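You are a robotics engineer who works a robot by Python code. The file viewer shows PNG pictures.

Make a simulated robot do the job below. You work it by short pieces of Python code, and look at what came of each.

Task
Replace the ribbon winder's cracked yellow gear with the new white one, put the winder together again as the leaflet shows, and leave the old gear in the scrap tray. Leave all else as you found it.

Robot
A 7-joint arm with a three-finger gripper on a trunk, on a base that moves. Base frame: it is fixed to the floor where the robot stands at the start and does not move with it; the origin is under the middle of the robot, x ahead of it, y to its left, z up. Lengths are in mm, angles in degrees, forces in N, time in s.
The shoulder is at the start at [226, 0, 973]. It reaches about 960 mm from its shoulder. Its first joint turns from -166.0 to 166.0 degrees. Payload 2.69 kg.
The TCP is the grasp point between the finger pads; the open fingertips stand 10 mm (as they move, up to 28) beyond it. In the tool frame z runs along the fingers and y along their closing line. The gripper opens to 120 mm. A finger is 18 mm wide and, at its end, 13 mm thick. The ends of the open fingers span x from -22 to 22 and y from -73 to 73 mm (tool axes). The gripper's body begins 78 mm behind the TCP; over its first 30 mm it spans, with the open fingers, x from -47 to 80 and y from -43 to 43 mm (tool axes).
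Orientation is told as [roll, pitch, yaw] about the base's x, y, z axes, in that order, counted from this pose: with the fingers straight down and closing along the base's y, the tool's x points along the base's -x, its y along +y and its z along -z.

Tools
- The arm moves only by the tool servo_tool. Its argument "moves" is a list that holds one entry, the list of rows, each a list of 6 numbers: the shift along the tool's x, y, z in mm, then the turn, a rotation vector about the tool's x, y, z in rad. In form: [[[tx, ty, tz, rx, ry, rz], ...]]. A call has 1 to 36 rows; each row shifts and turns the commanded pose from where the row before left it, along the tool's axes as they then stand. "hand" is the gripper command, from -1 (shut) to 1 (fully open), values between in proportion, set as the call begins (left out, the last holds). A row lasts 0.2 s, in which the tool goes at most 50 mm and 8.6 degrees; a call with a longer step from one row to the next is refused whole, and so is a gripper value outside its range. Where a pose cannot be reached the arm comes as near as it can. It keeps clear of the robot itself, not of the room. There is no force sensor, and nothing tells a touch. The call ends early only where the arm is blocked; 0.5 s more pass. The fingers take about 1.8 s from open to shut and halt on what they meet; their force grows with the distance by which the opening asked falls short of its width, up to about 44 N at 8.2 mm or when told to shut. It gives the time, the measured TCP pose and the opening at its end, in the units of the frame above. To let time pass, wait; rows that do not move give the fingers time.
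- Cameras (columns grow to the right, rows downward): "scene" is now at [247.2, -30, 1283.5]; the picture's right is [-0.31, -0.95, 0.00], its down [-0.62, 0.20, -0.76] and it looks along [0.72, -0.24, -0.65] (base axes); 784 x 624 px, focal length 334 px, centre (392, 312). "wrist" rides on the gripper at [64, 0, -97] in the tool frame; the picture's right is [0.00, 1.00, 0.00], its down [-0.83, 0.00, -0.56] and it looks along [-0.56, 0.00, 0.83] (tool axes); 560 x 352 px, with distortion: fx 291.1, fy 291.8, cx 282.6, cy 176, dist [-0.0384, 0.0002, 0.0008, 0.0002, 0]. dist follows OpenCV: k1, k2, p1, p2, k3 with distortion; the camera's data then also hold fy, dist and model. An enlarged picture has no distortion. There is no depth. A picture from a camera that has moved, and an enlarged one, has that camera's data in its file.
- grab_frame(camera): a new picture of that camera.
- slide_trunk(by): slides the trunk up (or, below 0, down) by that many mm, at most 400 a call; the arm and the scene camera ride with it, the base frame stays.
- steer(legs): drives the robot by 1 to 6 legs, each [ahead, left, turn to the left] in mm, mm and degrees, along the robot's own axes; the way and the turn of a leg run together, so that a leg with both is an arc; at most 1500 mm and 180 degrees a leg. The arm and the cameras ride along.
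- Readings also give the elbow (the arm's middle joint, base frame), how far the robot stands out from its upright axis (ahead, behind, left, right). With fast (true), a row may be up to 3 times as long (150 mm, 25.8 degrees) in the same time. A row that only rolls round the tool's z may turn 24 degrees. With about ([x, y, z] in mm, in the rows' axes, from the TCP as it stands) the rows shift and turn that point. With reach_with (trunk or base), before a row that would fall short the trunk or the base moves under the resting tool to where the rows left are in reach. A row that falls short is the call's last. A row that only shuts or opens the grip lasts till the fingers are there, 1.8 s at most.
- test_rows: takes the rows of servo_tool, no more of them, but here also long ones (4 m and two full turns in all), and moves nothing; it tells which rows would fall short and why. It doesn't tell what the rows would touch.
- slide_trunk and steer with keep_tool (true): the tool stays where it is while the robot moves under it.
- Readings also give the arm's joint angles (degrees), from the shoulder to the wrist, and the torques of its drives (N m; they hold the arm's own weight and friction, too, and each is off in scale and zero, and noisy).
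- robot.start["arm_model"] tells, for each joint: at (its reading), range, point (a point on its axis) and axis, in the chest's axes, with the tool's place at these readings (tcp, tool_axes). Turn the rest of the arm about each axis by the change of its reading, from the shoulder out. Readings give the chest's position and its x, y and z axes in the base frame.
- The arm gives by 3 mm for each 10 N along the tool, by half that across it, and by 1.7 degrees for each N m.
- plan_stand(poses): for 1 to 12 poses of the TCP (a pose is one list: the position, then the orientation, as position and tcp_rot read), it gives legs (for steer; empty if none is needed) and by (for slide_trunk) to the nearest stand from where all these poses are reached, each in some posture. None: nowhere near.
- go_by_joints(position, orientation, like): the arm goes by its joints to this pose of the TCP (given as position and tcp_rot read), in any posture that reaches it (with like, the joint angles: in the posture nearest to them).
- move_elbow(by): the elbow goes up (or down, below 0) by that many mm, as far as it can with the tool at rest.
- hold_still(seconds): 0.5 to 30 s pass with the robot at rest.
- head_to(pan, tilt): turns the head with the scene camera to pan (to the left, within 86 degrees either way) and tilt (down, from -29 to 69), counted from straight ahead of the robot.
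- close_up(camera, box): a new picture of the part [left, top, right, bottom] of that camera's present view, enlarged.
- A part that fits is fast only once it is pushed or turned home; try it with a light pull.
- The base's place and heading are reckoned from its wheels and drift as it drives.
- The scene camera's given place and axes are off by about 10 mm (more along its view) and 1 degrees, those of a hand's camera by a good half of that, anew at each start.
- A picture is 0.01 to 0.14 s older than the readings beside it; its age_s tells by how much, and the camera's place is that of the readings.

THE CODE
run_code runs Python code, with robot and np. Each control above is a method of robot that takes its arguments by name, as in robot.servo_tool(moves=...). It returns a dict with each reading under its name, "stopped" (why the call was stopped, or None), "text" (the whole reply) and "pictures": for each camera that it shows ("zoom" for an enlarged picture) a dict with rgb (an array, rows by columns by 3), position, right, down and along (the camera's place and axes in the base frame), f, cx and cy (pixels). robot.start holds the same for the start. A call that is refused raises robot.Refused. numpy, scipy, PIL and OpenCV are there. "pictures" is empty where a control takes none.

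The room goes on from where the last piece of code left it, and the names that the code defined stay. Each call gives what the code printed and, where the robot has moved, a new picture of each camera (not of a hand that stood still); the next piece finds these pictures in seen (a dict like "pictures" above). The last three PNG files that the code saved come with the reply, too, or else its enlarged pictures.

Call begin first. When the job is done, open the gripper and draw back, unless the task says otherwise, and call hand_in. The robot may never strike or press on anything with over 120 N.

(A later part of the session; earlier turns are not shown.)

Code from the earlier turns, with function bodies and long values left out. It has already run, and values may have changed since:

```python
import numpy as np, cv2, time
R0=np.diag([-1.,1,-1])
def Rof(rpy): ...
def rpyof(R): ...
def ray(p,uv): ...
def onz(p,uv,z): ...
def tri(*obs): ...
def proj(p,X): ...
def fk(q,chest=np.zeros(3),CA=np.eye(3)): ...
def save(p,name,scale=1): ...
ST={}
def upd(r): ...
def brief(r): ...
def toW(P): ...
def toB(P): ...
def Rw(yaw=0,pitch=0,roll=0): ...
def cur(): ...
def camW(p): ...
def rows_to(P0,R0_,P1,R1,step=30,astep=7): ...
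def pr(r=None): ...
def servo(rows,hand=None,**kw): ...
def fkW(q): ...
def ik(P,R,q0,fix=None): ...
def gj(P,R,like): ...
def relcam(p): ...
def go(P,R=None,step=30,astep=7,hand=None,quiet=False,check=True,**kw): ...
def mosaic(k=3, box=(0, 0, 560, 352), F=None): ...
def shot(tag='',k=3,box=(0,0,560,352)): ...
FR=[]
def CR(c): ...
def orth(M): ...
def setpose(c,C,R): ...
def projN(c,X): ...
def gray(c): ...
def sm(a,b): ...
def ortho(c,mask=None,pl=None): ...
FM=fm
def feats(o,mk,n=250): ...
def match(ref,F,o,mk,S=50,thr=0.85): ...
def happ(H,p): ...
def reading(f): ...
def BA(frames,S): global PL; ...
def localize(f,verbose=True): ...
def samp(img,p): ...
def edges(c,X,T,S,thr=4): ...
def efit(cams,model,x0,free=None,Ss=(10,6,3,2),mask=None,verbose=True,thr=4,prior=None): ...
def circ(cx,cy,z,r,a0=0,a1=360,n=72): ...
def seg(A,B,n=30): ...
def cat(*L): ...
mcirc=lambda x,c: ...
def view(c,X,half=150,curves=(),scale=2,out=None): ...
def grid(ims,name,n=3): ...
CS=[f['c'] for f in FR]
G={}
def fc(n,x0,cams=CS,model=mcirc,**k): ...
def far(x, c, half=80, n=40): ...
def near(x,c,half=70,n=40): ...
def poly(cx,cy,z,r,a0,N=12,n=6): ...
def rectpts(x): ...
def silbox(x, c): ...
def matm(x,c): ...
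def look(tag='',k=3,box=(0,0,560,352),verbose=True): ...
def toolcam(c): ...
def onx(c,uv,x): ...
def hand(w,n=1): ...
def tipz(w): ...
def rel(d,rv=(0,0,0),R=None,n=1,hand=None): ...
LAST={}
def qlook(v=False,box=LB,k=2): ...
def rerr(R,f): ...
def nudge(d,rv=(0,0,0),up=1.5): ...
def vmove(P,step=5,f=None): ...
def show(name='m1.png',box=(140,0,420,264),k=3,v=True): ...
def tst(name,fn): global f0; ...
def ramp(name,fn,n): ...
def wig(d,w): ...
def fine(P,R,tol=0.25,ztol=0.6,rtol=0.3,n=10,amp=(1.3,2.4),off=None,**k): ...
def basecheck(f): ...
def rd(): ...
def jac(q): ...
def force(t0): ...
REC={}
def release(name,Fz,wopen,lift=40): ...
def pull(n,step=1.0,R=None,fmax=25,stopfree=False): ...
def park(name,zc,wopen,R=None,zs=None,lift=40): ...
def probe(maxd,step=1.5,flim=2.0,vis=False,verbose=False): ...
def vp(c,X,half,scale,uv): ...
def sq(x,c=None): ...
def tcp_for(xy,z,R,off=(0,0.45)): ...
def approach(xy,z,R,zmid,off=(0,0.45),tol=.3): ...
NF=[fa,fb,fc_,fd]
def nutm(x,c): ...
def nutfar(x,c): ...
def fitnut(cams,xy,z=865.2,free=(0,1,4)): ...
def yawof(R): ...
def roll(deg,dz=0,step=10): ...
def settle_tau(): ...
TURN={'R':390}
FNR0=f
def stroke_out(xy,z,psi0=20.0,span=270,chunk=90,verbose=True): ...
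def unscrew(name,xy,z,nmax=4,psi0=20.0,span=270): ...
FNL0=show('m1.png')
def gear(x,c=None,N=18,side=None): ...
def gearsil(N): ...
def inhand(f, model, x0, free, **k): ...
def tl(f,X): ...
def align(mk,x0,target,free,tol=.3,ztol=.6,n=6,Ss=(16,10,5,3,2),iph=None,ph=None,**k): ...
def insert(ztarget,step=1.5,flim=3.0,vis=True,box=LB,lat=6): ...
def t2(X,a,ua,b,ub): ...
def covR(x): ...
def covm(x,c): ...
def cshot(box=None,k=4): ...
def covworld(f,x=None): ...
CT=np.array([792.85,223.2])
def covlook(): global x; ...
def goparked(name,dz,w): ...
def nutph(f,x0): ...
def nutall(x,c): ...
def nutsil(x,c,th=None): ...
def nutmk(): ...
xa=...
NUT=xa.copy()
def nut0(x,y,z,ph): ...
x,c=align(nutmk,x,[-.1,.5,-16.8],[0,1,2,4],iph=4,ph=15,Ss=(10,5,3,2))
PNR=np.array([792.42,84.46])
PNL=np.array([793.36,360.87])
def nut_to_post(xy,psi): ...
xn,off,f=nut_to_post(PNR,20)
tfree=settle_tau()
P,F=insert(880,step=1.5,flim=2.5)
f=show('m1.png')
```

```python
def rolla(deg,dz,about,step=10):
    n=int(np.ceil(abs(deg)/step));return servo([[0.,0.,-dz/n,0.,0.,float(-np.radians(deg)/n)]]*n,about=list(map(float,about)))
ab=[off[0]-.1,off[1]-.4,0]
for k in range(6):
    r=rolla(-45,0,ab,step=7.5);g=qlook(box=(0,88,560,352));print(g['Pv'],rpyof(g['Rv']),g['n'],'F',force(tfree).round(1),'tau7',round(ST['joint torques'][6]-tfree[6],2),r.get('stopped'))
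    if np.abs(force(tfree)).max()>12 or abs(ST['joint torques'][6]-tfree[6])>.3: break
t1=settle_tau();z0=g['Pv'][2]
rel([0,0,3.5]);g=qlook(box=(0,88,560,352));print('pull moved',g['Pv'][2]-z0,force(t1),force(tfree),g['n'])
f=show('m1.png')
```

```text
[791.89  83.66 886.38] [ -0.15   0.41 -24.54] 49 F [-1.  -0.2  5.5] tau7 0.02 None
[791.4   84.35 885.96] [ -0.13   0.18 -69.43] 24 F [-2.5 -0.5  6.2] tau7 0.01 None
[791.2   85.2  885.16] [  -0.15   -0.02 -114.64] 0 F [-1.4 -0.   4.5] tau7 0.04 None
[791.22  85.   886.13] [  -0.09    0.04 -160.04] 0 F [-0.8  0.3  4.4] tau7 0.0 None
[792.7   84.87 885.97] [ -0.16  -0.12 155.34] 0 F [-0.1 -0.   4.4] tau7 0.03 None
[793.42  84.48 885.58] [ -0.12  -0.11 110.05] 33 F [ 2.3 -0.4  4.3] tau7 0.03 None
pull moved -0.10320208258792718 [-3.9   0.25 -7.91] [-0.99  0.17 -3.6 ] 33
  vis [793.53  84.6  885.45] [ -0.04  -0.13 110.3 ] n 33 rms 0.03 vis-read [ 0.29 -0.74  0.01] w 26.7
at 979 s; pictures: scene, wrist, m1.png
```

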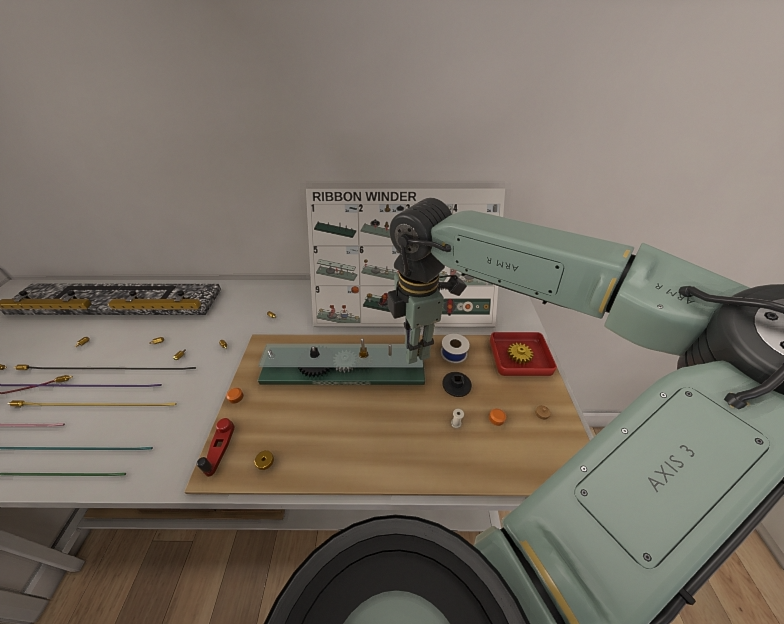

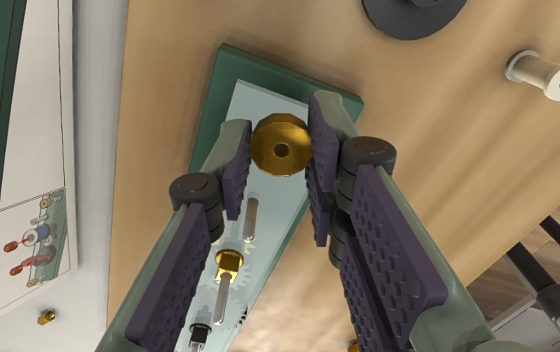

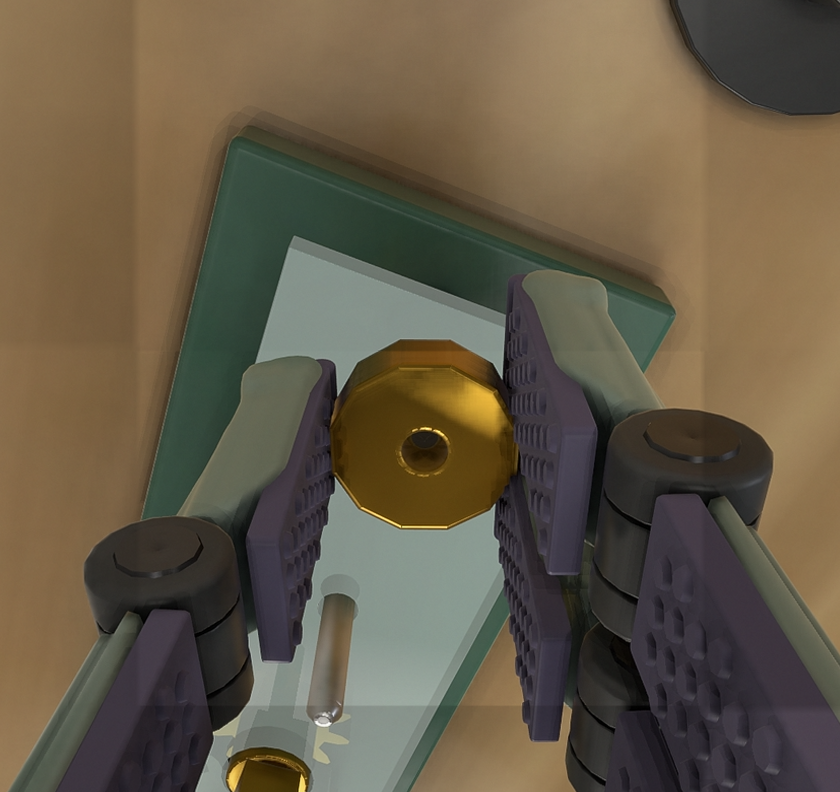

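```python
def nutmeas(xy,zguess):
    f=look(k=3,verbose=False);FR.pop();LAST['f']=f
    x0=nut0(*xy,zguess,0);best=None;c=f['c']
    for a0 in range(0,30,3):
        x=np.array([*xy,zguess,13.95,a0]);X,T=nutfar(x,c);q,nn,ok=edges(c,X,T,6);e=((projN(c,X)-q)*nn).sum(1)
        A_=np.c_[nn,np.ones(len(e))][ok];r=e[ok]-A_@np.linalg.lstsq(A_,e[ok],rcond=None)[0];sc=np.mean(np.minimum(np.abs(r),2))
        if best is None or sc<best[0]: best=(sc,a0)
    x0[4]=best[1]
    xa=efit([c],nutmk(),x0,free=[0,1,2,4],Ss=(6,3,2),verbose=False);xb=efit([c],nutmk(),x0,free=[2,4],Ss=(6,3,2),verbose=False)
    print('  nut free fit',xa[[0,1,2,4]],'z at known axis %.2f'%xb[2],'n',f['n']);return xa,xb
def stroke_in(name,xy,z,back,span=270,chunk=90,psi0=20,slow_from=None,tmax=0.25):
    hand(36);K=span//chunk
    if back: 
        r=roll(back,step=20)
        if r.get('stopped') or 'out of reach' in r['text']: pr(r);raise RuntimeError('roll back')
    R=Rw(psi0);fine(tcp_for(xy,z+17,R,(0.0,0.7)),R,tol=.35,rtol=.4,amp=(1.2,1.8),n=5)
    xa,xb=nutmeas(xy,z);dpsi=(xa[4]+15-psi0+15)%30-15
    if abs(dpsi)>1.2: roll(dpsi,step=5);print('  yaw adj',dpsi)
    else: dpsi=0
    tb=settle_tau();hand(0);x,c=inhand(cshot(),nutmk(),nut0(0,.6,-17,15),[0,1,2,4],Ss=(10,6,3,2),verbose=False);ab=[-x[0]-.1,x[1]-.4,0]
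    done=0;log=[];tight=False
    while done<span:
        slow=slow_from is not None and TURN[name]>=slow_from
        st=min(span-done,3 if slow else (chunk if slow_from is None else max(3,min(chunk,slow_from-TURN[name]))))
        r=rolla(-st,-st/360,ab,step=1.5 if slow else 12);settle_tau();done+=st;TURN[name]+=st
        F=force(tb);t7=float(ST['joint torques'][6]-tb[6]);log.append((TURN[name],F.round(1).tolist(),round(t7,2)) if not slow else (TURN[name],round(t7,2)))
        if abs(t7)>tmax: tight=True;break
        if r.get('stopped') or np.abs(F).max()>14: pr(r);print(log);raise RuntimeError('force')
    print('  inhand',x[:3],log);return done-dpsi,tight,xb[2]
rel([0,0,-1.5]);TURN['Ri']=270;back=270;z=868.6
for s in range(4):
    back,tight,zz=stroke_in('Ri',PNR,z,back,slow_from=1380);z=zz-.75
    if tight: break
f=show('m1.png')
```

```text
fine [792.9   84.07 885.43] [-0.03  0.09 19.93] err [-0.24 -0.27  0.17] it 1 n 77 w 36.0
  nut free fit [792.33  84.48 868.74   5.2 ] z at known axis 868.59 n 77
  inhand [ -0.59   0.99 -16.44] [(360, [-2.8, 0.9, -2.1], -0.04), (450, [-4.0, 1.0, -3.4], -0.07), (540, [-0.7, 0.5, -3.7], 0.01)]
  fine [792.73  83.88 884.68] [ 0.02  0.13 19.88] err [-0.07 -0.08  0.16] it 1 n 74 w 36.1
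  nut free fit [792.33  84.5  867.99   5.26] z at known axis 867.85 n 74
  inhand [ -0.29   1.02 -16.4 ] [(630, [-2.1, 0.8, -5.2], -0.05), (720, [-4.6, 1.2, -3.2], -0.02), (810, [-4.7, 0.3, -6.5], -0.06)]
  fine [792.63  83.55 884.32] [-0.08  0.09 19.86] err [ 0.03  0.26 -0.22] it 4 n 73 w 35.9
  nut free fit [792.39  84.49 867.23   5.56] z at known axis 867.19 n 74
  inhand [ -0.04   1.03 -16.77] [(900, [-1.9, 0.6, 1.5], -0.1), (990, [-2.4, 0.2, 2.4], -0.12), (1080, [-2.6, 0.2, 1.7], -0.07)]
  fine [792.61  84.09 883.8 ] [-0.04  0.22 20.23] err [ 0.05 -0.29 -0.36] it 2 n 74 w 36.3
  nut free fit [792.4   84.5  866.46   5.75] z at known axis 866.44 n 74
  inhand [ -0.14   1.02 -16.95] [(1170, [-1.9, -3.4, 1.2], 0.04), (1260, [-4.9, 0.1, -2.5], -0.03), (1350, [-1.3, -0.1, -3.5], -0.01)]
  vis [793.61  84.92 882.67] [ -0.    -0.21 110.  ] n 32 rms 0.03 vis-read [ 0.02 -0.66  0.03] w 26.4
at 1050 s; pictures: scene, wrist, m1.png
```

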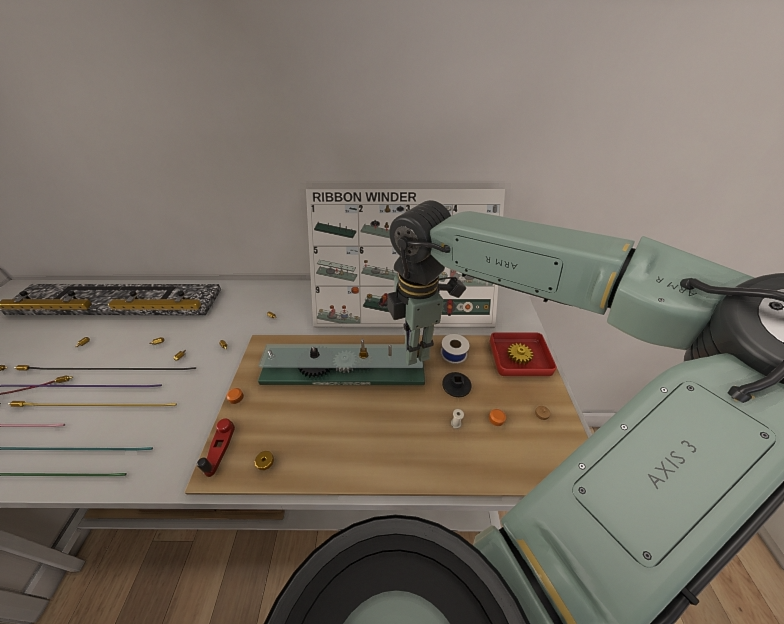

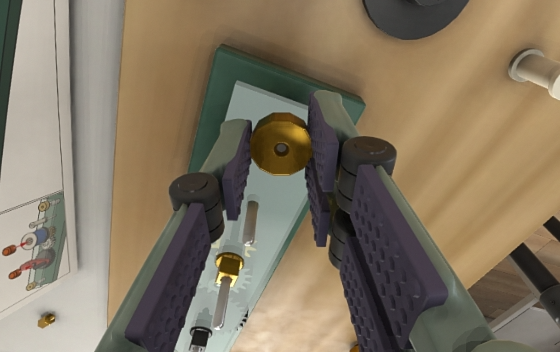

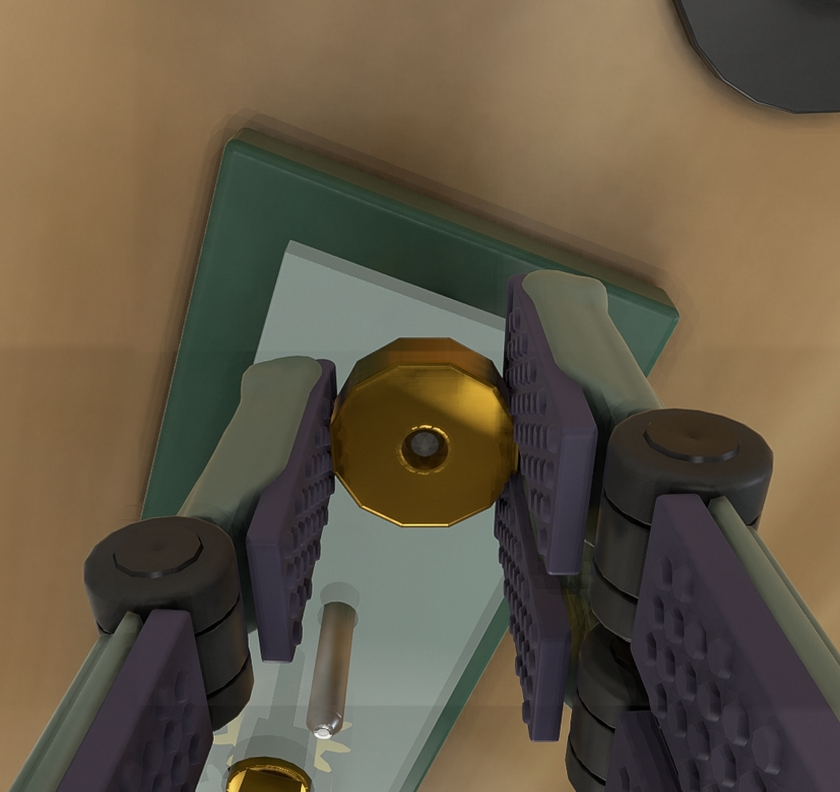

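```python
back,tight,zz=stroke_in('Ri',PNR,z,back,slow_from=1410);print(back,tight)
f=show('m1.png');x,c=inhand(f,nutmk(),nut0(0,.9,-17,15),[0,1,2,4],Ss=(10,6,3,2));print('nut top',f['Pv'][2]+x[2])
```

```text
fine [792.51  83.6  882.8 ] [-0.13  0.29 20.07] err [ 0.15  0.2  -0.11] it 3 n 73 w 36.0
  nut free fit [792.37  84.62 865.81   5.59] z at known axis 865.79 n 73
  inhand [  0.17   1.03 -16.66] [(1410, [-0.9, 0.6, 0.8], 0.0), (1413, 0.03), (1416, 0.02), (1419, 0.05), (1422, 0.05), (1425, 0.01), (1428, 0.07), (1431, 0.05), (1434, 0.08), (1437, 0.08), (1440, 0.08), (1443, 0.06), (1446, 0.08), (1449, 0.0), (1452, 0.06), (1455, 0.08), (1458, 0.05), (1461, 0.1), (1464, 0.08), (1467, 0.1), (1470, 0.05), (1473, 0.09), (1476, 0.05), (1479, 0.11), (1482, 0.11), (1485, 0.11), (1488, 0.11), (1491, 0.07), (1494, 0.11), (1497, 0.11), (1500, 0.11), (1503, 0.13), (1506, 0.12), (1509, 0.12), (1512, 0.19), (1515, 0.15), (1518, 0.15), (1521, 0.15), (1524, 0.14), (1527, 0.14), (1530, 0.1), (1533, 0.14), (1536, 0.15), (1539, 0.17), (1542, 0.16), (1545, 0.14), (1548, 0.17), (1551, 0.16), (1554, 0.17), (1557, 0.16), (1560, 0.19), (1563, 0.17), (1566, 0.2), (1569, 0.19), (1572, 0.2), (1575, 0.09), (1578, 0.14), (1581, 0.2), (1584, 0.22), (1587, 0.18), (1590, 0.19), (1593, 0.21), (1596, 0.19), (1599, 0.21), (1602, 0.2), (1605, 0.2), (1608, 0.23), (1611, 0.24), (1614, 0.23), (1617, 0.25), (1620, 0.25)]
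270 False
  vis [793.51  83.4  881.94] [  0.21   0.29 110.32] n 30 rms 0.03 vis-read [0.44 0.64 0.08] w 25.9
   fit [  2.58   0.3  -18.76  13.95   7.44   8.62   0.     3.29   0.  ] inl 48/52 of 84 rms 0.33
nut top 863.1793009289535
at 1145 s; pictures: scene, wrist, m1.png
```

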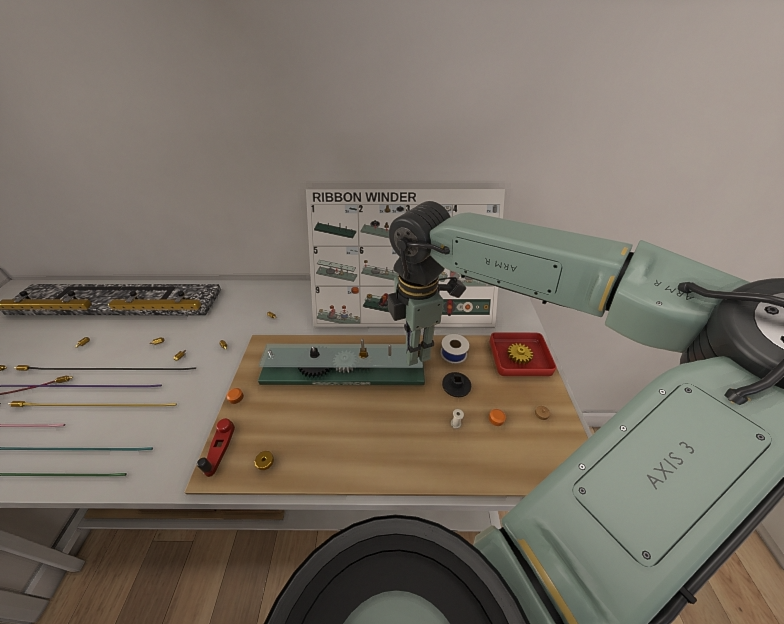

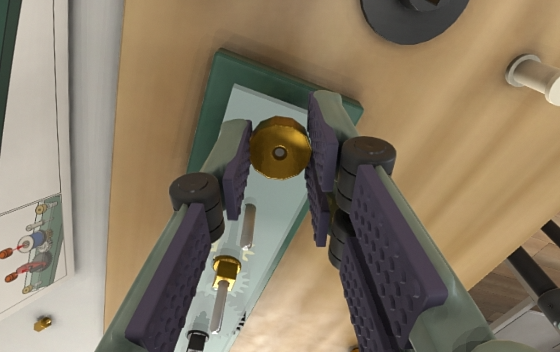

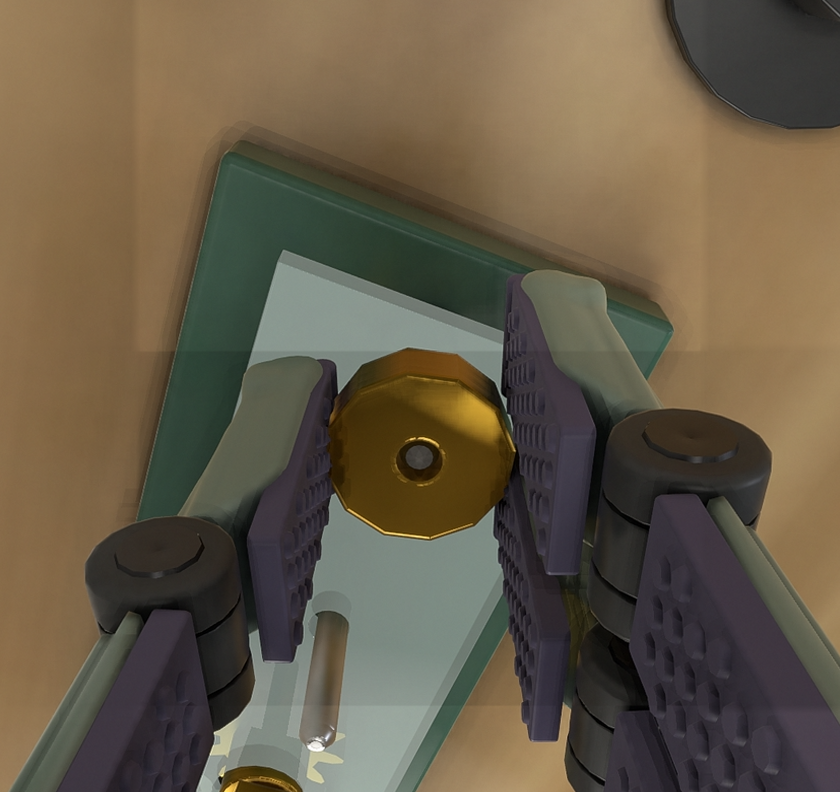

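```python
hand(36);roll(back,step=20);R=Rw(20);fine(tcp_for(PNR,882.5,R,(0.0,0.7)),R,tol=.35,rtol=.4,amp=(1.2,1.8),n=5)
xa,xb=nutmeas(PNR,865.3);view(LAST['f']['c'],xa[:3],200,[nutsil(xa,LAST['f']['c'])],scale=1.5,out='m1.png')
print('cover',efit([LAST['f']['c']],silbox,[*CT,851.44,26.93,154.68,-.2,845.69],free=[0,1,5],Ss=(5,3,2),verbose=False))
print('base',(efit([LAST['f']['c']],silbox,G['base'],free=[0,1,5],Ss=(6,4,2),verbose=False)-G['base'])[[0,1,5]])
```

```text
fine [792.58  83.99 882.14] [ 0.08  0.08 20.02] err [ 0.08 -0.19  0.36] it 2 n 70 w 35.7
  nut free fit [792.43  84.79 865.31  27.29] z at known axis 865.48 n 70
cover [793.91 223.59 851.44  26.93 154.68  -0.3  845.69]
base [ 0.84  0.16 -0.02]
at 1153 s; pictures: scene, wrist, m1.png
```

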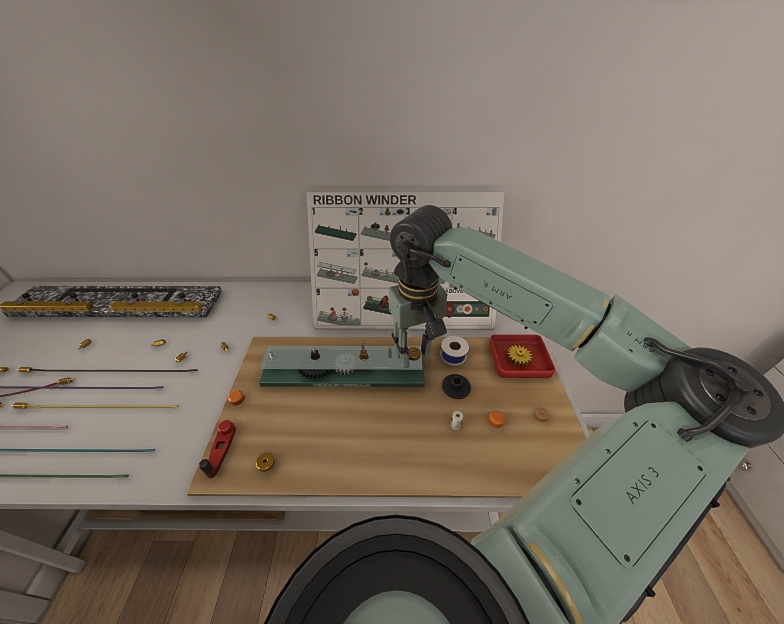

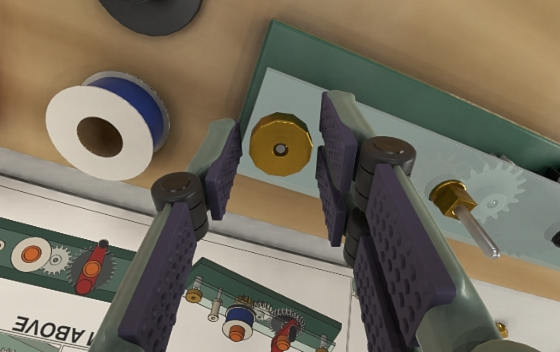

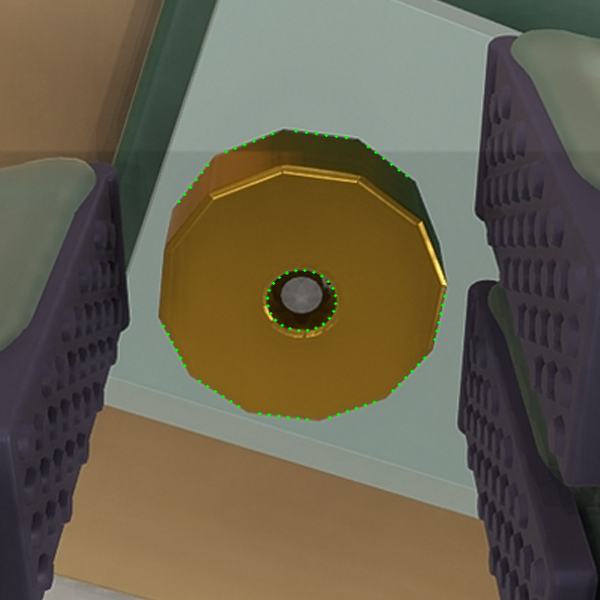

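```python
def snug(xy,xa,psi_now,nmax=12,st=4,tmax=.4):
    dpsi=(xa[4]+15-psi_now+15)%30-15
    if dpsi>8: dpsi-=30
    roll(dpsi,step=5);tb=settle_tau();hand(0)
    x,c=inhand(cshot(),nutmk(),nut0(0,.8,-17,15),[0,1,2,4],Ss=(10,6,3,2),verbose=False);ab=[-x[0]-.1,x[1]-.4,0];p0=x[4];print('  start',x[[0,1,2,4]]);tot=0
    for i in range(nmax):
        rolla(-st,0,ab,step=2);tot+=st;f=cshot();t7=ST['joint torques'][6]-tb[6]
        x,c=inhand(f,nutmk(),x+np.array([0,0,0,0,st/3,0,0,0,0]),[0,1,4],Ss=(6,3,2),verbose=False)
        print('  hand',tot,'slip %.1f'%(x[4]-p0),'xy',x[:2],'tau %.2f'%t7,'F',force(tb).round(1),f['w'])
        if t7>tmax or x[4]-p0>9: break
    return tot-dpsi
back=snug(PNR,xa,20)
```

```text
start [ -0.39   0.57 -15.25  14.88]
  hand 4 slip 0.7 xy [-0.52  0.64] tau 0.39 F [ 0.6  0.9 -1.2] 26.1
  hand 8 slip 1.1 xy [-0.56  0.66] tau 0.35 F [ 0.6  0.1 -1. ] 26.1
  hand 12 slip 1.2 xy [-0.58  0.68] tau 0.39 F [ 0.6  1.  -0.7] 26.1
  hand 16 slip 1.3 xy [-0.6  0.7] tau 0.44 F [ 0.7  1.  -1. ] 26.1
at 1161 s; pictures: scene, wrist, 3694_zoom.png, 3695_zoom.png, 3696_zoom.png
```

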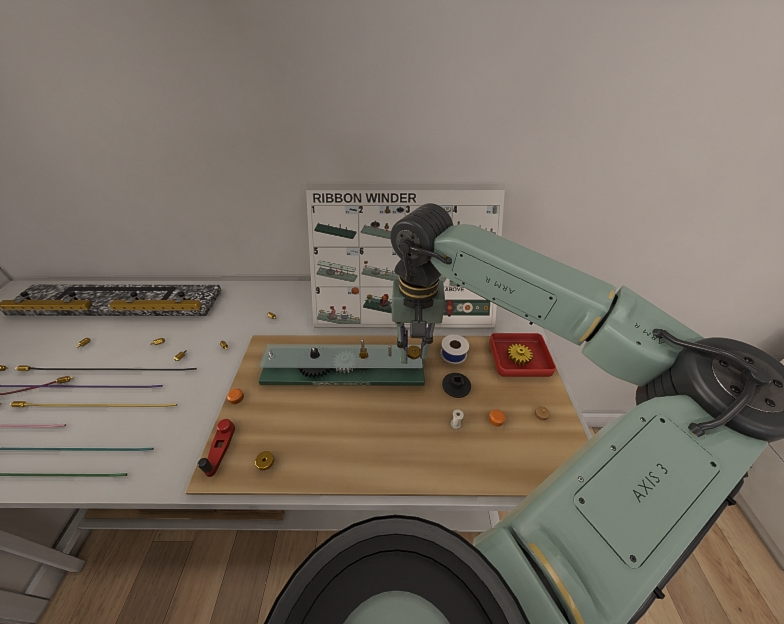

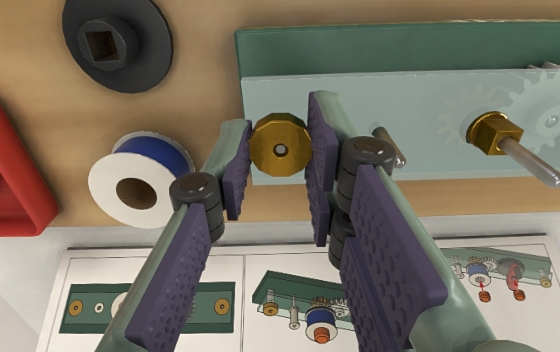

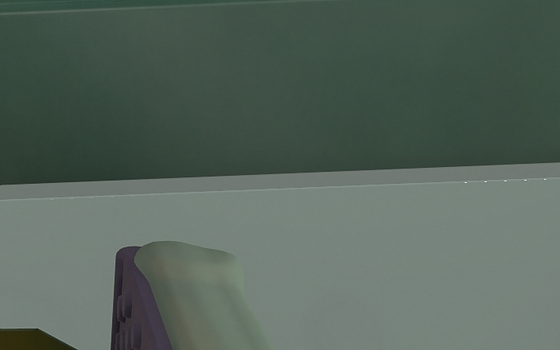

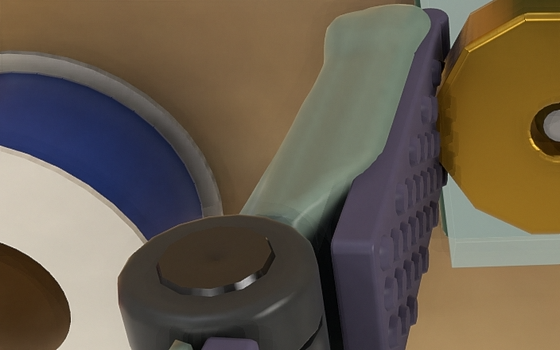

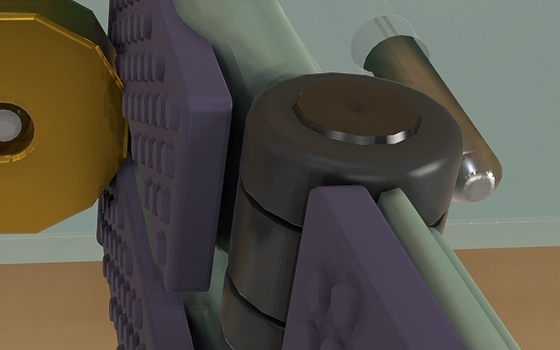

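```python
roll(0.7,step=2);hand(36);xa,xb=nutmeas(PNR,865.3);rel([0,0,50],n=6)
def survey(poses):
    fs=[]
    for P,R in poses:
        go(P,R,hand=1,quiet=True);fs.append(look(verbose=False))
    return fs
fs=survey([([790,110,930],Rw(0)),([760,220,935],Rw(0)),([795,345,925],Rw(0)),([740,320,925],Rw(0))])
cams=[f['c'] for f in fs]
cv=efit(cams,silbox,[*CT,851.44,26.93,154.68,-.2,845.69],free=[0,1,2,5,6],Ss=(8,5,3,2),mask=FM)
bs=efit(cams,silbox,G['base'],free=[0,1,5],Ss=(8,6,4,2),mask=FM);print((bs-G['base'])[[0,1,5]])
xa=efit(cams[:2],nutmk(),xa,free=[0,1,2,4],Ss=(6,3,2))
grid([view(c,[*PNL,863.9],70,[circ(*PNL,863.9,1.95)],scale=3) for c in cams[2:]],'v.png',2)
```

```text
nut free fit [792.36  84.79 865.19  13.49] z at known axis 865.04 n 65
   fit [793.92 223.85 851.49  26.93 154.68  -0.32 845.66] inl 338/344 of 640 rms 0.21
   fit [793.23 223.23 823.02  42.05 158.91  -0.27 811.04] inl 175/240 of 640 rms 0.53
[ 1.02  0.42 -0.  ]
   fit [792.41  84.83 865.29  13.95  13.46   8.62   0.     3.29   0.  ] inl 120/121 of 168 rms 0.26
at 1172 s; pictures: scene, wrist, v.png
```

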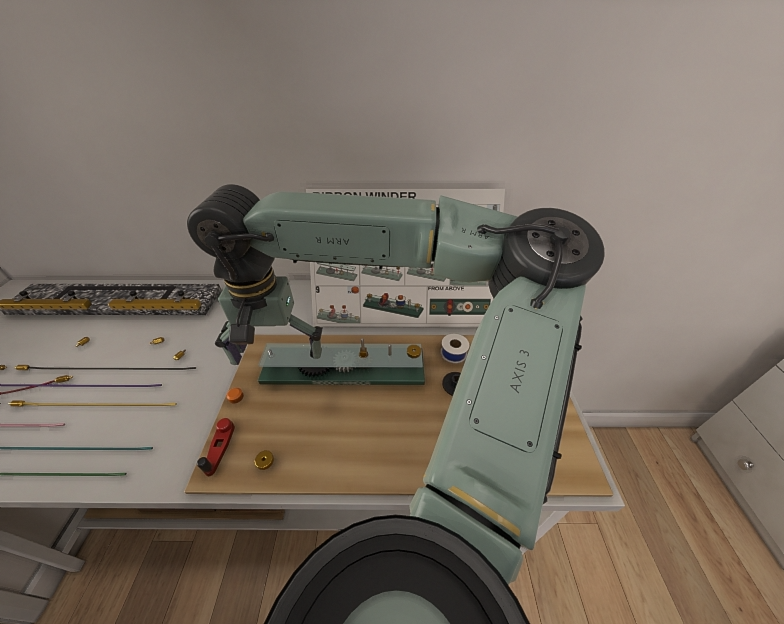

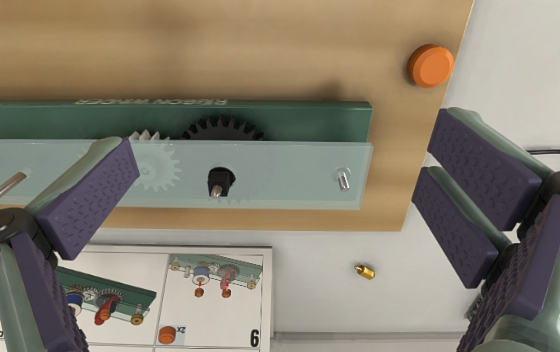

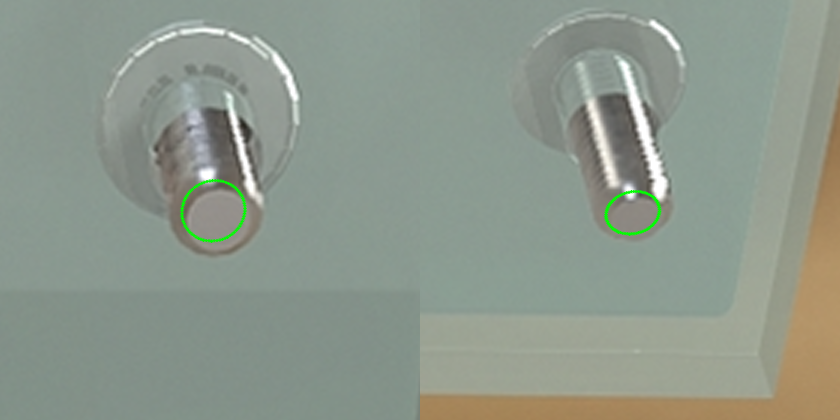

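```python
fc('postL',[793.9,361.1,863.9,1.93],cams=cams[2:],free=[0,1],Ss=(2,2),thr=2)
print(tri((cams[2],vp(cams[2],[*PNL,863.9],70,3,(217,217))),(cams[3],vp(cams[3],[*PNL,863.9],70,3,(634-420,216)))))
PNL=G['postL'][:2].copy();PNR=xa[:2].copy()
goparked('nutL',22,40)
P,_=rd();x,c=align(nutmk,nut0(0,0,-16.8-(P[2]-838.6),9.4),[0,.5,-38],[0,1,2,4],tol=.6,ztol=3,iph=4,ph=15)
rel([0,0,x[2]+16.8],n=4);x[2]=-16.8
x,c=align(nutmk,x,[0,.7,-16.8],[0,1,2,4],iph=4,ph=15,Ss=(10,5,3,2));print(rd()[0])
view(c,x[:3],200,[nutsil(x,c)],scale=1.5,out='m1.png')
```

```text
postL   fit [793.98 361.23 863.9    1.93] inl 108/116 of 144 rms 0.24
(array([793.91, 361.15, 863.59]), array([0.03, 0.03]))
t 1174.5 W [604.59 328.99 861.3 ] rpy [ 0.2 -0.2  0. ] w 39.1 q [ 30.4 104.6 -82.2 138.7 -74.7  83.9 -71.4]
   fit [ -0.92   0.16 -38.96  13.95   9.62   8.62   0.     3.29   0.  ] inl 75/77 of 84 rms 0.24
  aligned [ -0.54   0.2  -38.94  13.95  14.85   8.62   0.     3.29   0.  ] it 1
   fit [  0.13   0.06 -16.76  13.95  14.93   8.62   0.     3.29   0.  ] inl 81/83 of 84 rms 0.34
  aligned [  0.8    1.04 -16.45  13.95  14.87   8.62   0.     3.29   0.  ] it 6
[602.69 329.22 838.83]
at 1186 s; pictures: scene, wrist, m1.png
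```

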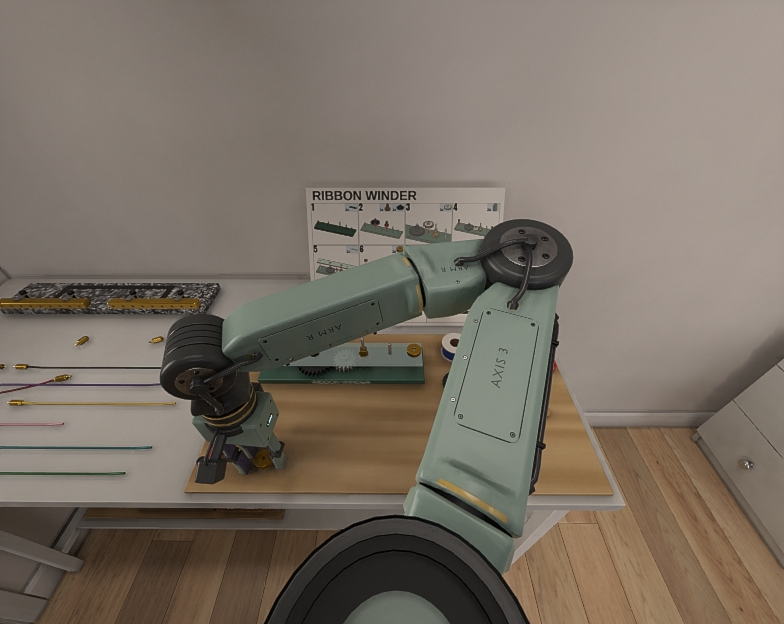

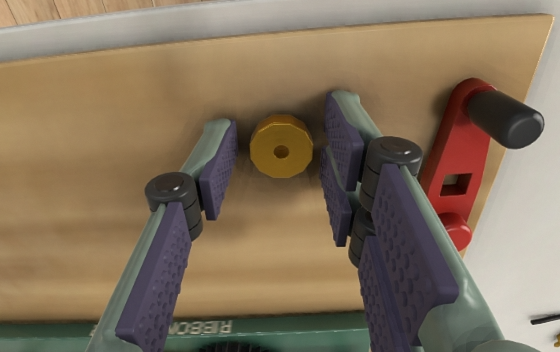

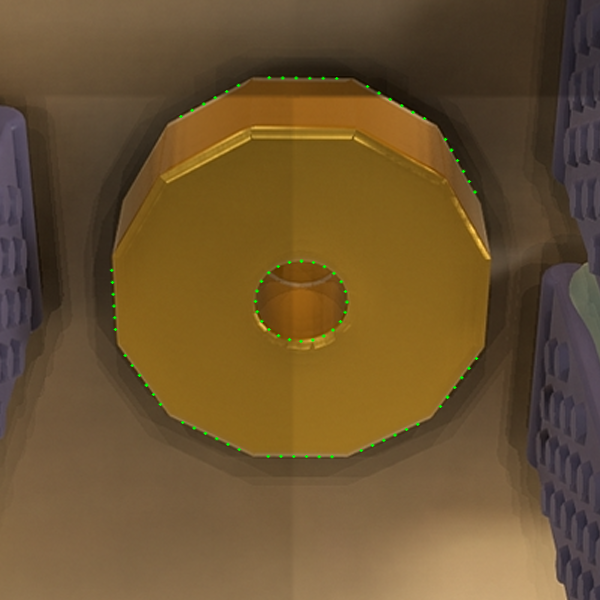

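```python
x,c=align(nutmk,x,[0,.7,-16.8],[0,1,2,4],tol=.45,iph=4,ph=15,Ss=(10,5,3,2),n=4)
xn,off,f=nut_to_post(PNL,20)
tfree=settle_tau()
P,F=insert(880,step=1.5,flim=2.5,box=(0,88,560,352))
f=show('m1.png');print('nut top',f['Pv'][2]+xn[2])
```

```text
fit [  0.78   1.03 -16.42  13.95  14.87   8.62   0.     3.29   0.  ] inl 74/76 of 84 rms 0.33
  aligned [ -0.19   0.94 -16.43  13.95  14.83   8.62   0.     3.29   0.  ] it 1
t 1188.5 W [603.11 328.95 838.6 ] rpy [ 0.2  0.  -5.2] w 25.8 q [ 30.  104.  -86.2 139.6 -78.2  81.6 -65.5]
t 1193.5 W [793.39 362.57 932.3 ] rpy [-0.   0.2 19.8] w 25.8 q [  23.3  102.2  -79.4  101.9  -75.5   97.8 -119.1]
  vis [793.74 360.81 932.34] [-0.14  0.03 19.85] n 55 rms 0.03 vis-read [-0.08 -0.78  0.56] w 25.8
   fit [ -0.53   0.74 -16.94  13.95  16.62   8.62   0.     3.29   0.  ] inl 74/74 of 84 rms 0.30
  fine [794.85 360.86 898.33] [-0.1   0.08 19.86] err [-0.09 -0.08  0.46] it 1 n 37 w 25.8
   cmd 896.9 z 897.09 dxy [-0.05  0.01] F [ 0.3  0.2 -0.5]
   cmd 895.4 z 895.46 dxy [0.02 0.02] F [-0.  -0.1  0.1]
   cmd 893.9 z 894.39 dxy [0.19 0.11] F [ 0.4  0.1 -0. ]
   cmd 892.4 z 892.83 dxy [0.19 0.02] F [ 0.3 -0.   0. ]
   cmd 890.9 z 891.75 dxy [ 0.18 -0.01] F [ 0.5  0.1 -0.3]
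   cmd 889.4 z 889.99 dxy [0.26 0.05] F [ 0.5 -0.  -0.1]
   cmd 887.9 z 888.33 dxy [-0.1   0.25] F [-0.9 -2.  -0.3]
   cmd 886.4 z 886.53 dxy [-0.29 -0.15] F [-0.4 -1.2 -1.2]
   cmd 884.9 z 886.55 dxy [-0.29 -0.16] F [ 0.7 -0.5  2.4]
   cmd 883.4 z 886.56 dxy [-0.3  -0.16] F [ 0.5 -1.8  7.8]
  vis [794.6  360.77 886.35] [-0.13  0.02 19.84] n 34 rms 0.05 vis-read [-0.07 -0.93 -0.49] w 25.8
nut top 869.4080789172301
at 1208 s; pictures: scene, wrist, m1.png
```

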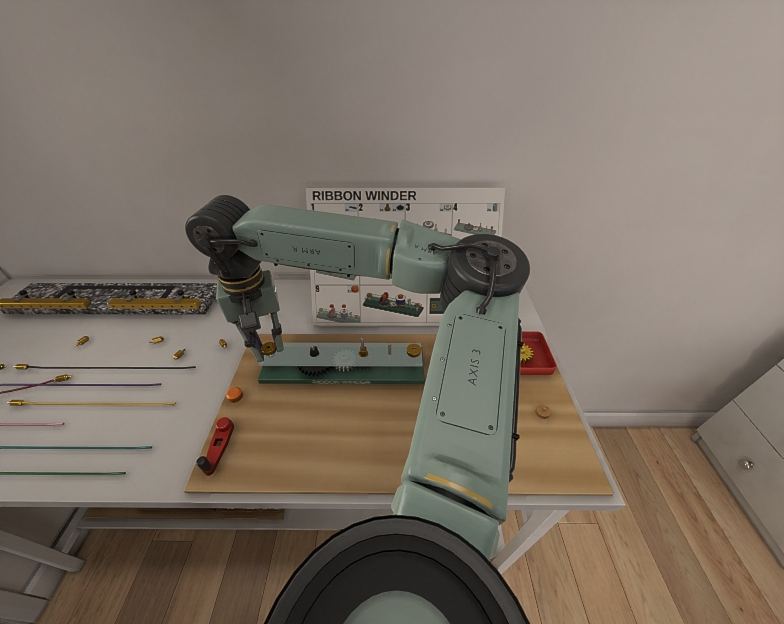

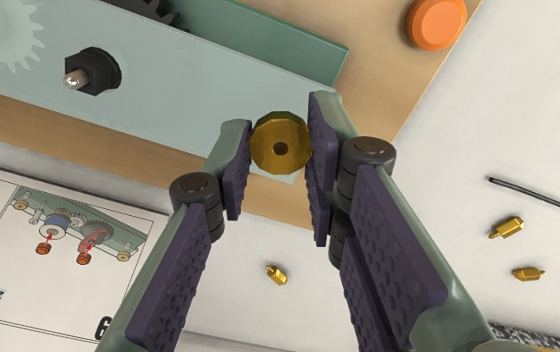

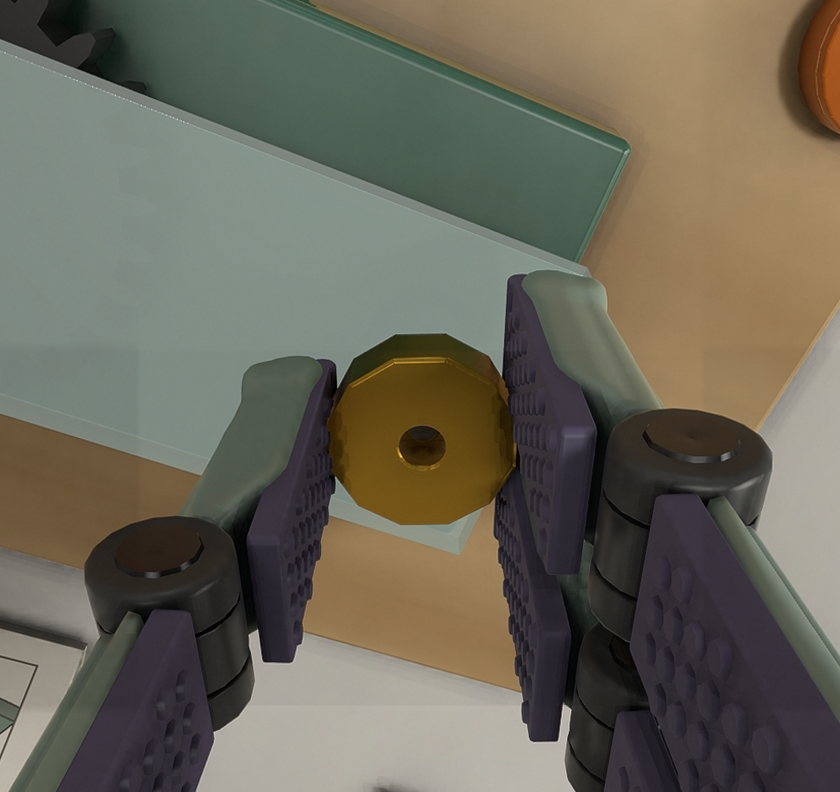

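```python
rel([0,0,1])
ab=[off[0]-.1,off[1]-.4,0]
for k in range(6):
    r=rolla(-45,0,ab,step=7.5);settle_tau();print('F',force(tfree).round(1),'tau7',round(ST['joint torques'][6]-tfree[6],2),r.get('stopped'),ST['joint angles'][6])
    if np.abs(force(tfree)).max()>12 or abs(ST['joint torques'][6]-tfree[6])>.3: raise RuntimeError('force')
t1=settle_tau();z0=rd()[0][2]
rel([0,0,3.5]);z1=rd()[0][2];print('pull moved',z1-z0,force(t1),force(tfree))
assert force(tfree)[2]<-1.5 and z1-z0<1.2
rel([0,0,-1.5]);TURN['Li']=270;back=270;z=868.6
for s in range(4):
    back,tight,zz=stroke_in('Li',PNL,z,back,slow_from=1380);z=zz-.75
    if tight: break
f=show('m1.png')
```

```text
F [-3.3 -2.2  6.1] tau7 0.05 None -74.6
F [-3.6 -5.4  3.6] tau7 0.01 None -30.2
F [-5.  -2.4  5.2] tau7 0.05 None 13.9
F [-6.1 -2.9  5.2] tau7 -0.01 None 58.3
F [-5.5 -2.4  4.5] tau7 0.04 None 104.3
F [-3.  -1.5  5.1] tau7 0.03 None 149.0
pull moved 0.051140261751015714 [ -0.98  -0.11 -11.  ] [-3.99 -1.6  -5.8 ]
  fine [794.41 360.67 885.98] [-0.02  0.22 19.87] err [-0.2  -0.1  -0.38] it 2 n 30 w 35.6
  nut free fit [794.04 361.3  868.7    6.37] z at known axis 868.86 n 30
  yaw adj 1.3728817139420748
  inhand [ -0.37   0.55 -16.71] [(360, [-1.9, -0.9, 1.1], -0.11), (450, [-3.7, 1.3, -0.7], -0.03), (540, [-4.9, -1.7, -3.5], 0.01)]
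  fine [794.54 360.39 885.59] [ 0.07  0.04 19.86] err [-0.33  0.18 -0.49] it 3 n 30 w 35.5
  nut free fit [794.32 361.4  867.88   6.46] z at known axis 868.52 n 30
  yaw adj 1.46207614984964
  inhand [ -0.23   0.52 -17.13] [(630, [-2.4, -0.4, 0.7], 0.0), (720, [-3.9, 1.3, -0.9], 0.02), (810, [-5.0, 1.0, -0.1], 0.03)]
  fine [794.54 360.45 885.31] [ 0.09  0.12 20.15] err [-0.32  0.12 -0.54] it 2 n 30 w 36.0
  nut free fit [794.25 361.18 867.23   6.72] z at known axis 867.71 n 30
  yaw adj 1.7152499244165398
  inhand [ -0.23   0.56 -17.63] [(900, [-2.2, -0.6, 1.1], -0.14), (990, [-3.2, -1.3, 2.1], -0.11), (1080, [-3.3, 1.9, 1.8], 0.04)]
  fine [794.06 360.65 883.83] [ 0.16 -0.01 20.07] err [ 0.16 -0.08  0.13] it 1 n 30 w 35.7
  nut free fit [794.19 361.08 866.5    6.87] z at known axis 866.73 n 29
  yaw adj 1.8712745849804548
  inhand [ -0.09   0.49 -16.8 ] [(1170, [-1.5, -0.8, 0.8], -0.09), (1260, [-4.4, -1.4, -3.9], -0.06), (1350, [-5.6, -2.8, -3.7], -0.09)]
  vis [795.09 361.89 882.52] [ -0.1   -0.12 112.18] n 0 rms 0.00 vis-read [0. 0. 0.] w 26.5
at 1294 s; pictures: scene, wrist, m1.png
```

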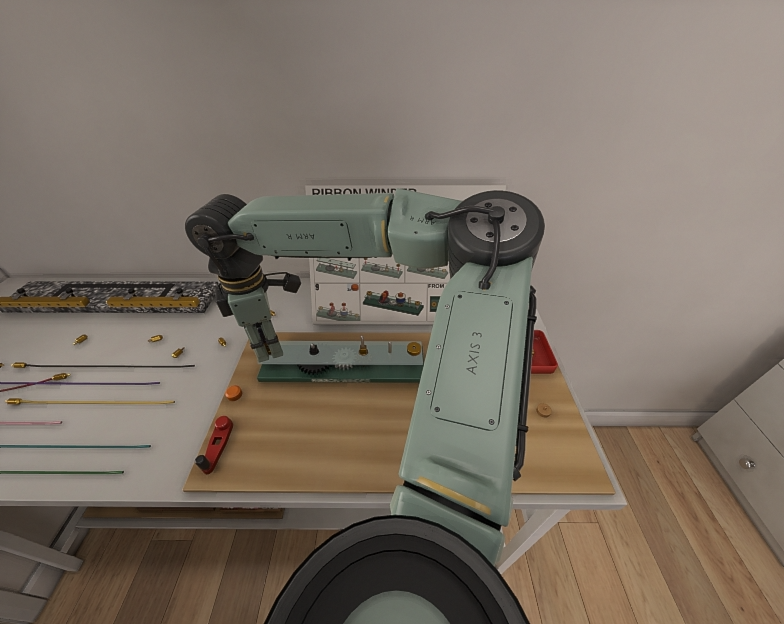

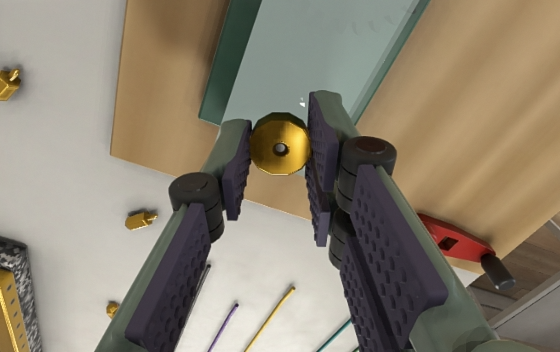

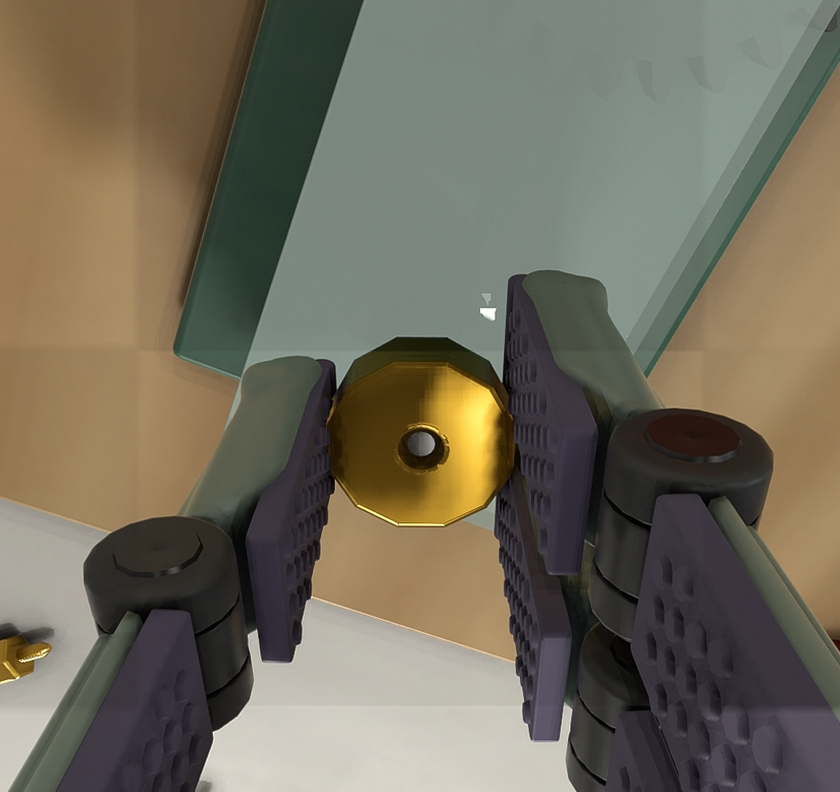

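```python
PNL=np.array([794.15,361.2])
def finish(xy,z,back,steps,tmax=.38):
    hand(36)
    if back: roll(back,step=20)
    R=Rw(20);fine(tcp_for(xy,z+16.8,R,(0.0,0.6)),R,tol=.35,rtol=.4,amp=(1.2,1.8),n=5)
    xa,xb=nutmeas(xy,z);dpsi=(xa[4]+15-20+15)%30-15
    if dpsi>8: dpsi-=30
    if abs(dpsi)>.7: roll(dpsi,step=5)
    else: dpsi=0
    tb=settle_tau();hand(0)
    x,c=inhand(cshot(),nutmk(),nut0(0,.8,-16.8,15),[0,1,2,4],Ss=(10,6,3,2),verbose=False);ab=[-x[0]-.1,x[1]-.4,0];p0=x[4];print('  start',x[[0,1,2,4]]);tot=0
    for st in steps:
        rolla(-st,-st/360,ab,step=5);tot+=st;f=cshot();t7=ST['joint torques'][6]-tb[6]
        x,c=inhand(f,nutmk(),x,[0,1,4],Ss=(10,6,3,2),verbose=False)
        print('  hand',tot,'slip %.1f'%(x[4]-p0),'xy',x[:2],'tau %.2f'%t7,'F',force(tb).round(1),f['w'])
        if t7>tmax or abs(x[4]-p0)>5: break
    return tot-dpsi,t7
back,t7=finish(PNL,865.8,back,[60,30,30,20,20,15,15,10,10,10,10,10,10,10])
f=show('m1.png')
```

```text
fine [794.62 360.63 882.24] [-0.14  0.06 19.8 ] err [-0.26  0.01  0.36] it 2 n 30 w 35.7
  nut free fit [794.38 361.19 865.7    7.15] z at known axis 866.07 n 30
  start [ -0.21   0.52 -16.18  14.94]
  hand 60 slip -0.1 xy [-0.23  0.52] tau 0.01 F [-0.6 -0.1 -0.1] 26.5
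  hand 90 slip 0.1 xy [-0.27  0.53] tau 0.07 F [-1.1 -0.3  0. ] 26.5
  hand 120 slip 0.5 xy [-0.34  0.59] tau 0.05 F [-2.4 -0.9  1.3] 26.1
  hand 140 slip 0.6 xy [-0.4   0.59] tau 0.17 F [-5.4 -0.3  0.4] 26.1
  hand 160 slip 1.2 xy [-0.46  0.64] tau 0.13 F [-6.  -1.   1.1] 26.1
  hand 175 slip 1.4 xy [-0.52  0.68] tau 0.14 F [-3.6 -1.3  1.6] 26.1
  hand 190 slip 1.7 xy [-0.58  0.71] tau 0.16 F [-3.5 -1.3  1.7] 26.1
  hand 200 slip 1.9 xy [-0.63  0.72] tau 0.17 F [-3.6 -0.8  1.7] 26.1
  hand 210 slip 2.2 xy [-0.69  0.74] tau 0.16 F [-3.6 -0.6  1.7] 26.1
  hand 220 slip 2.3 xy [-0.71  0.76] tau 0.19 F [-4.1  0.1  1.7] 26.1
  hand 230 slip 2.5 xy [-0.75  0.76] tau 0.21 F [-3.5  2.   1. ] 26.1
  hand 240 slip 2.8 xy [-0.8  0.8] tau 0.25 F [-3.7  1.8  1.4] 26.1
  hand 250 slip 10.8 xy [-0.35  1.01] tau 0.25 F [-2.9  2.   1.4] 26.6
  vis [795.24 361.78 882.11] [ -0.03  -0.28 132.36] n 0 rms 0.00 vis-read [0. 0. 0.] w 26.6
at 1325 s; pictures: scene, wrist, m1.png
```

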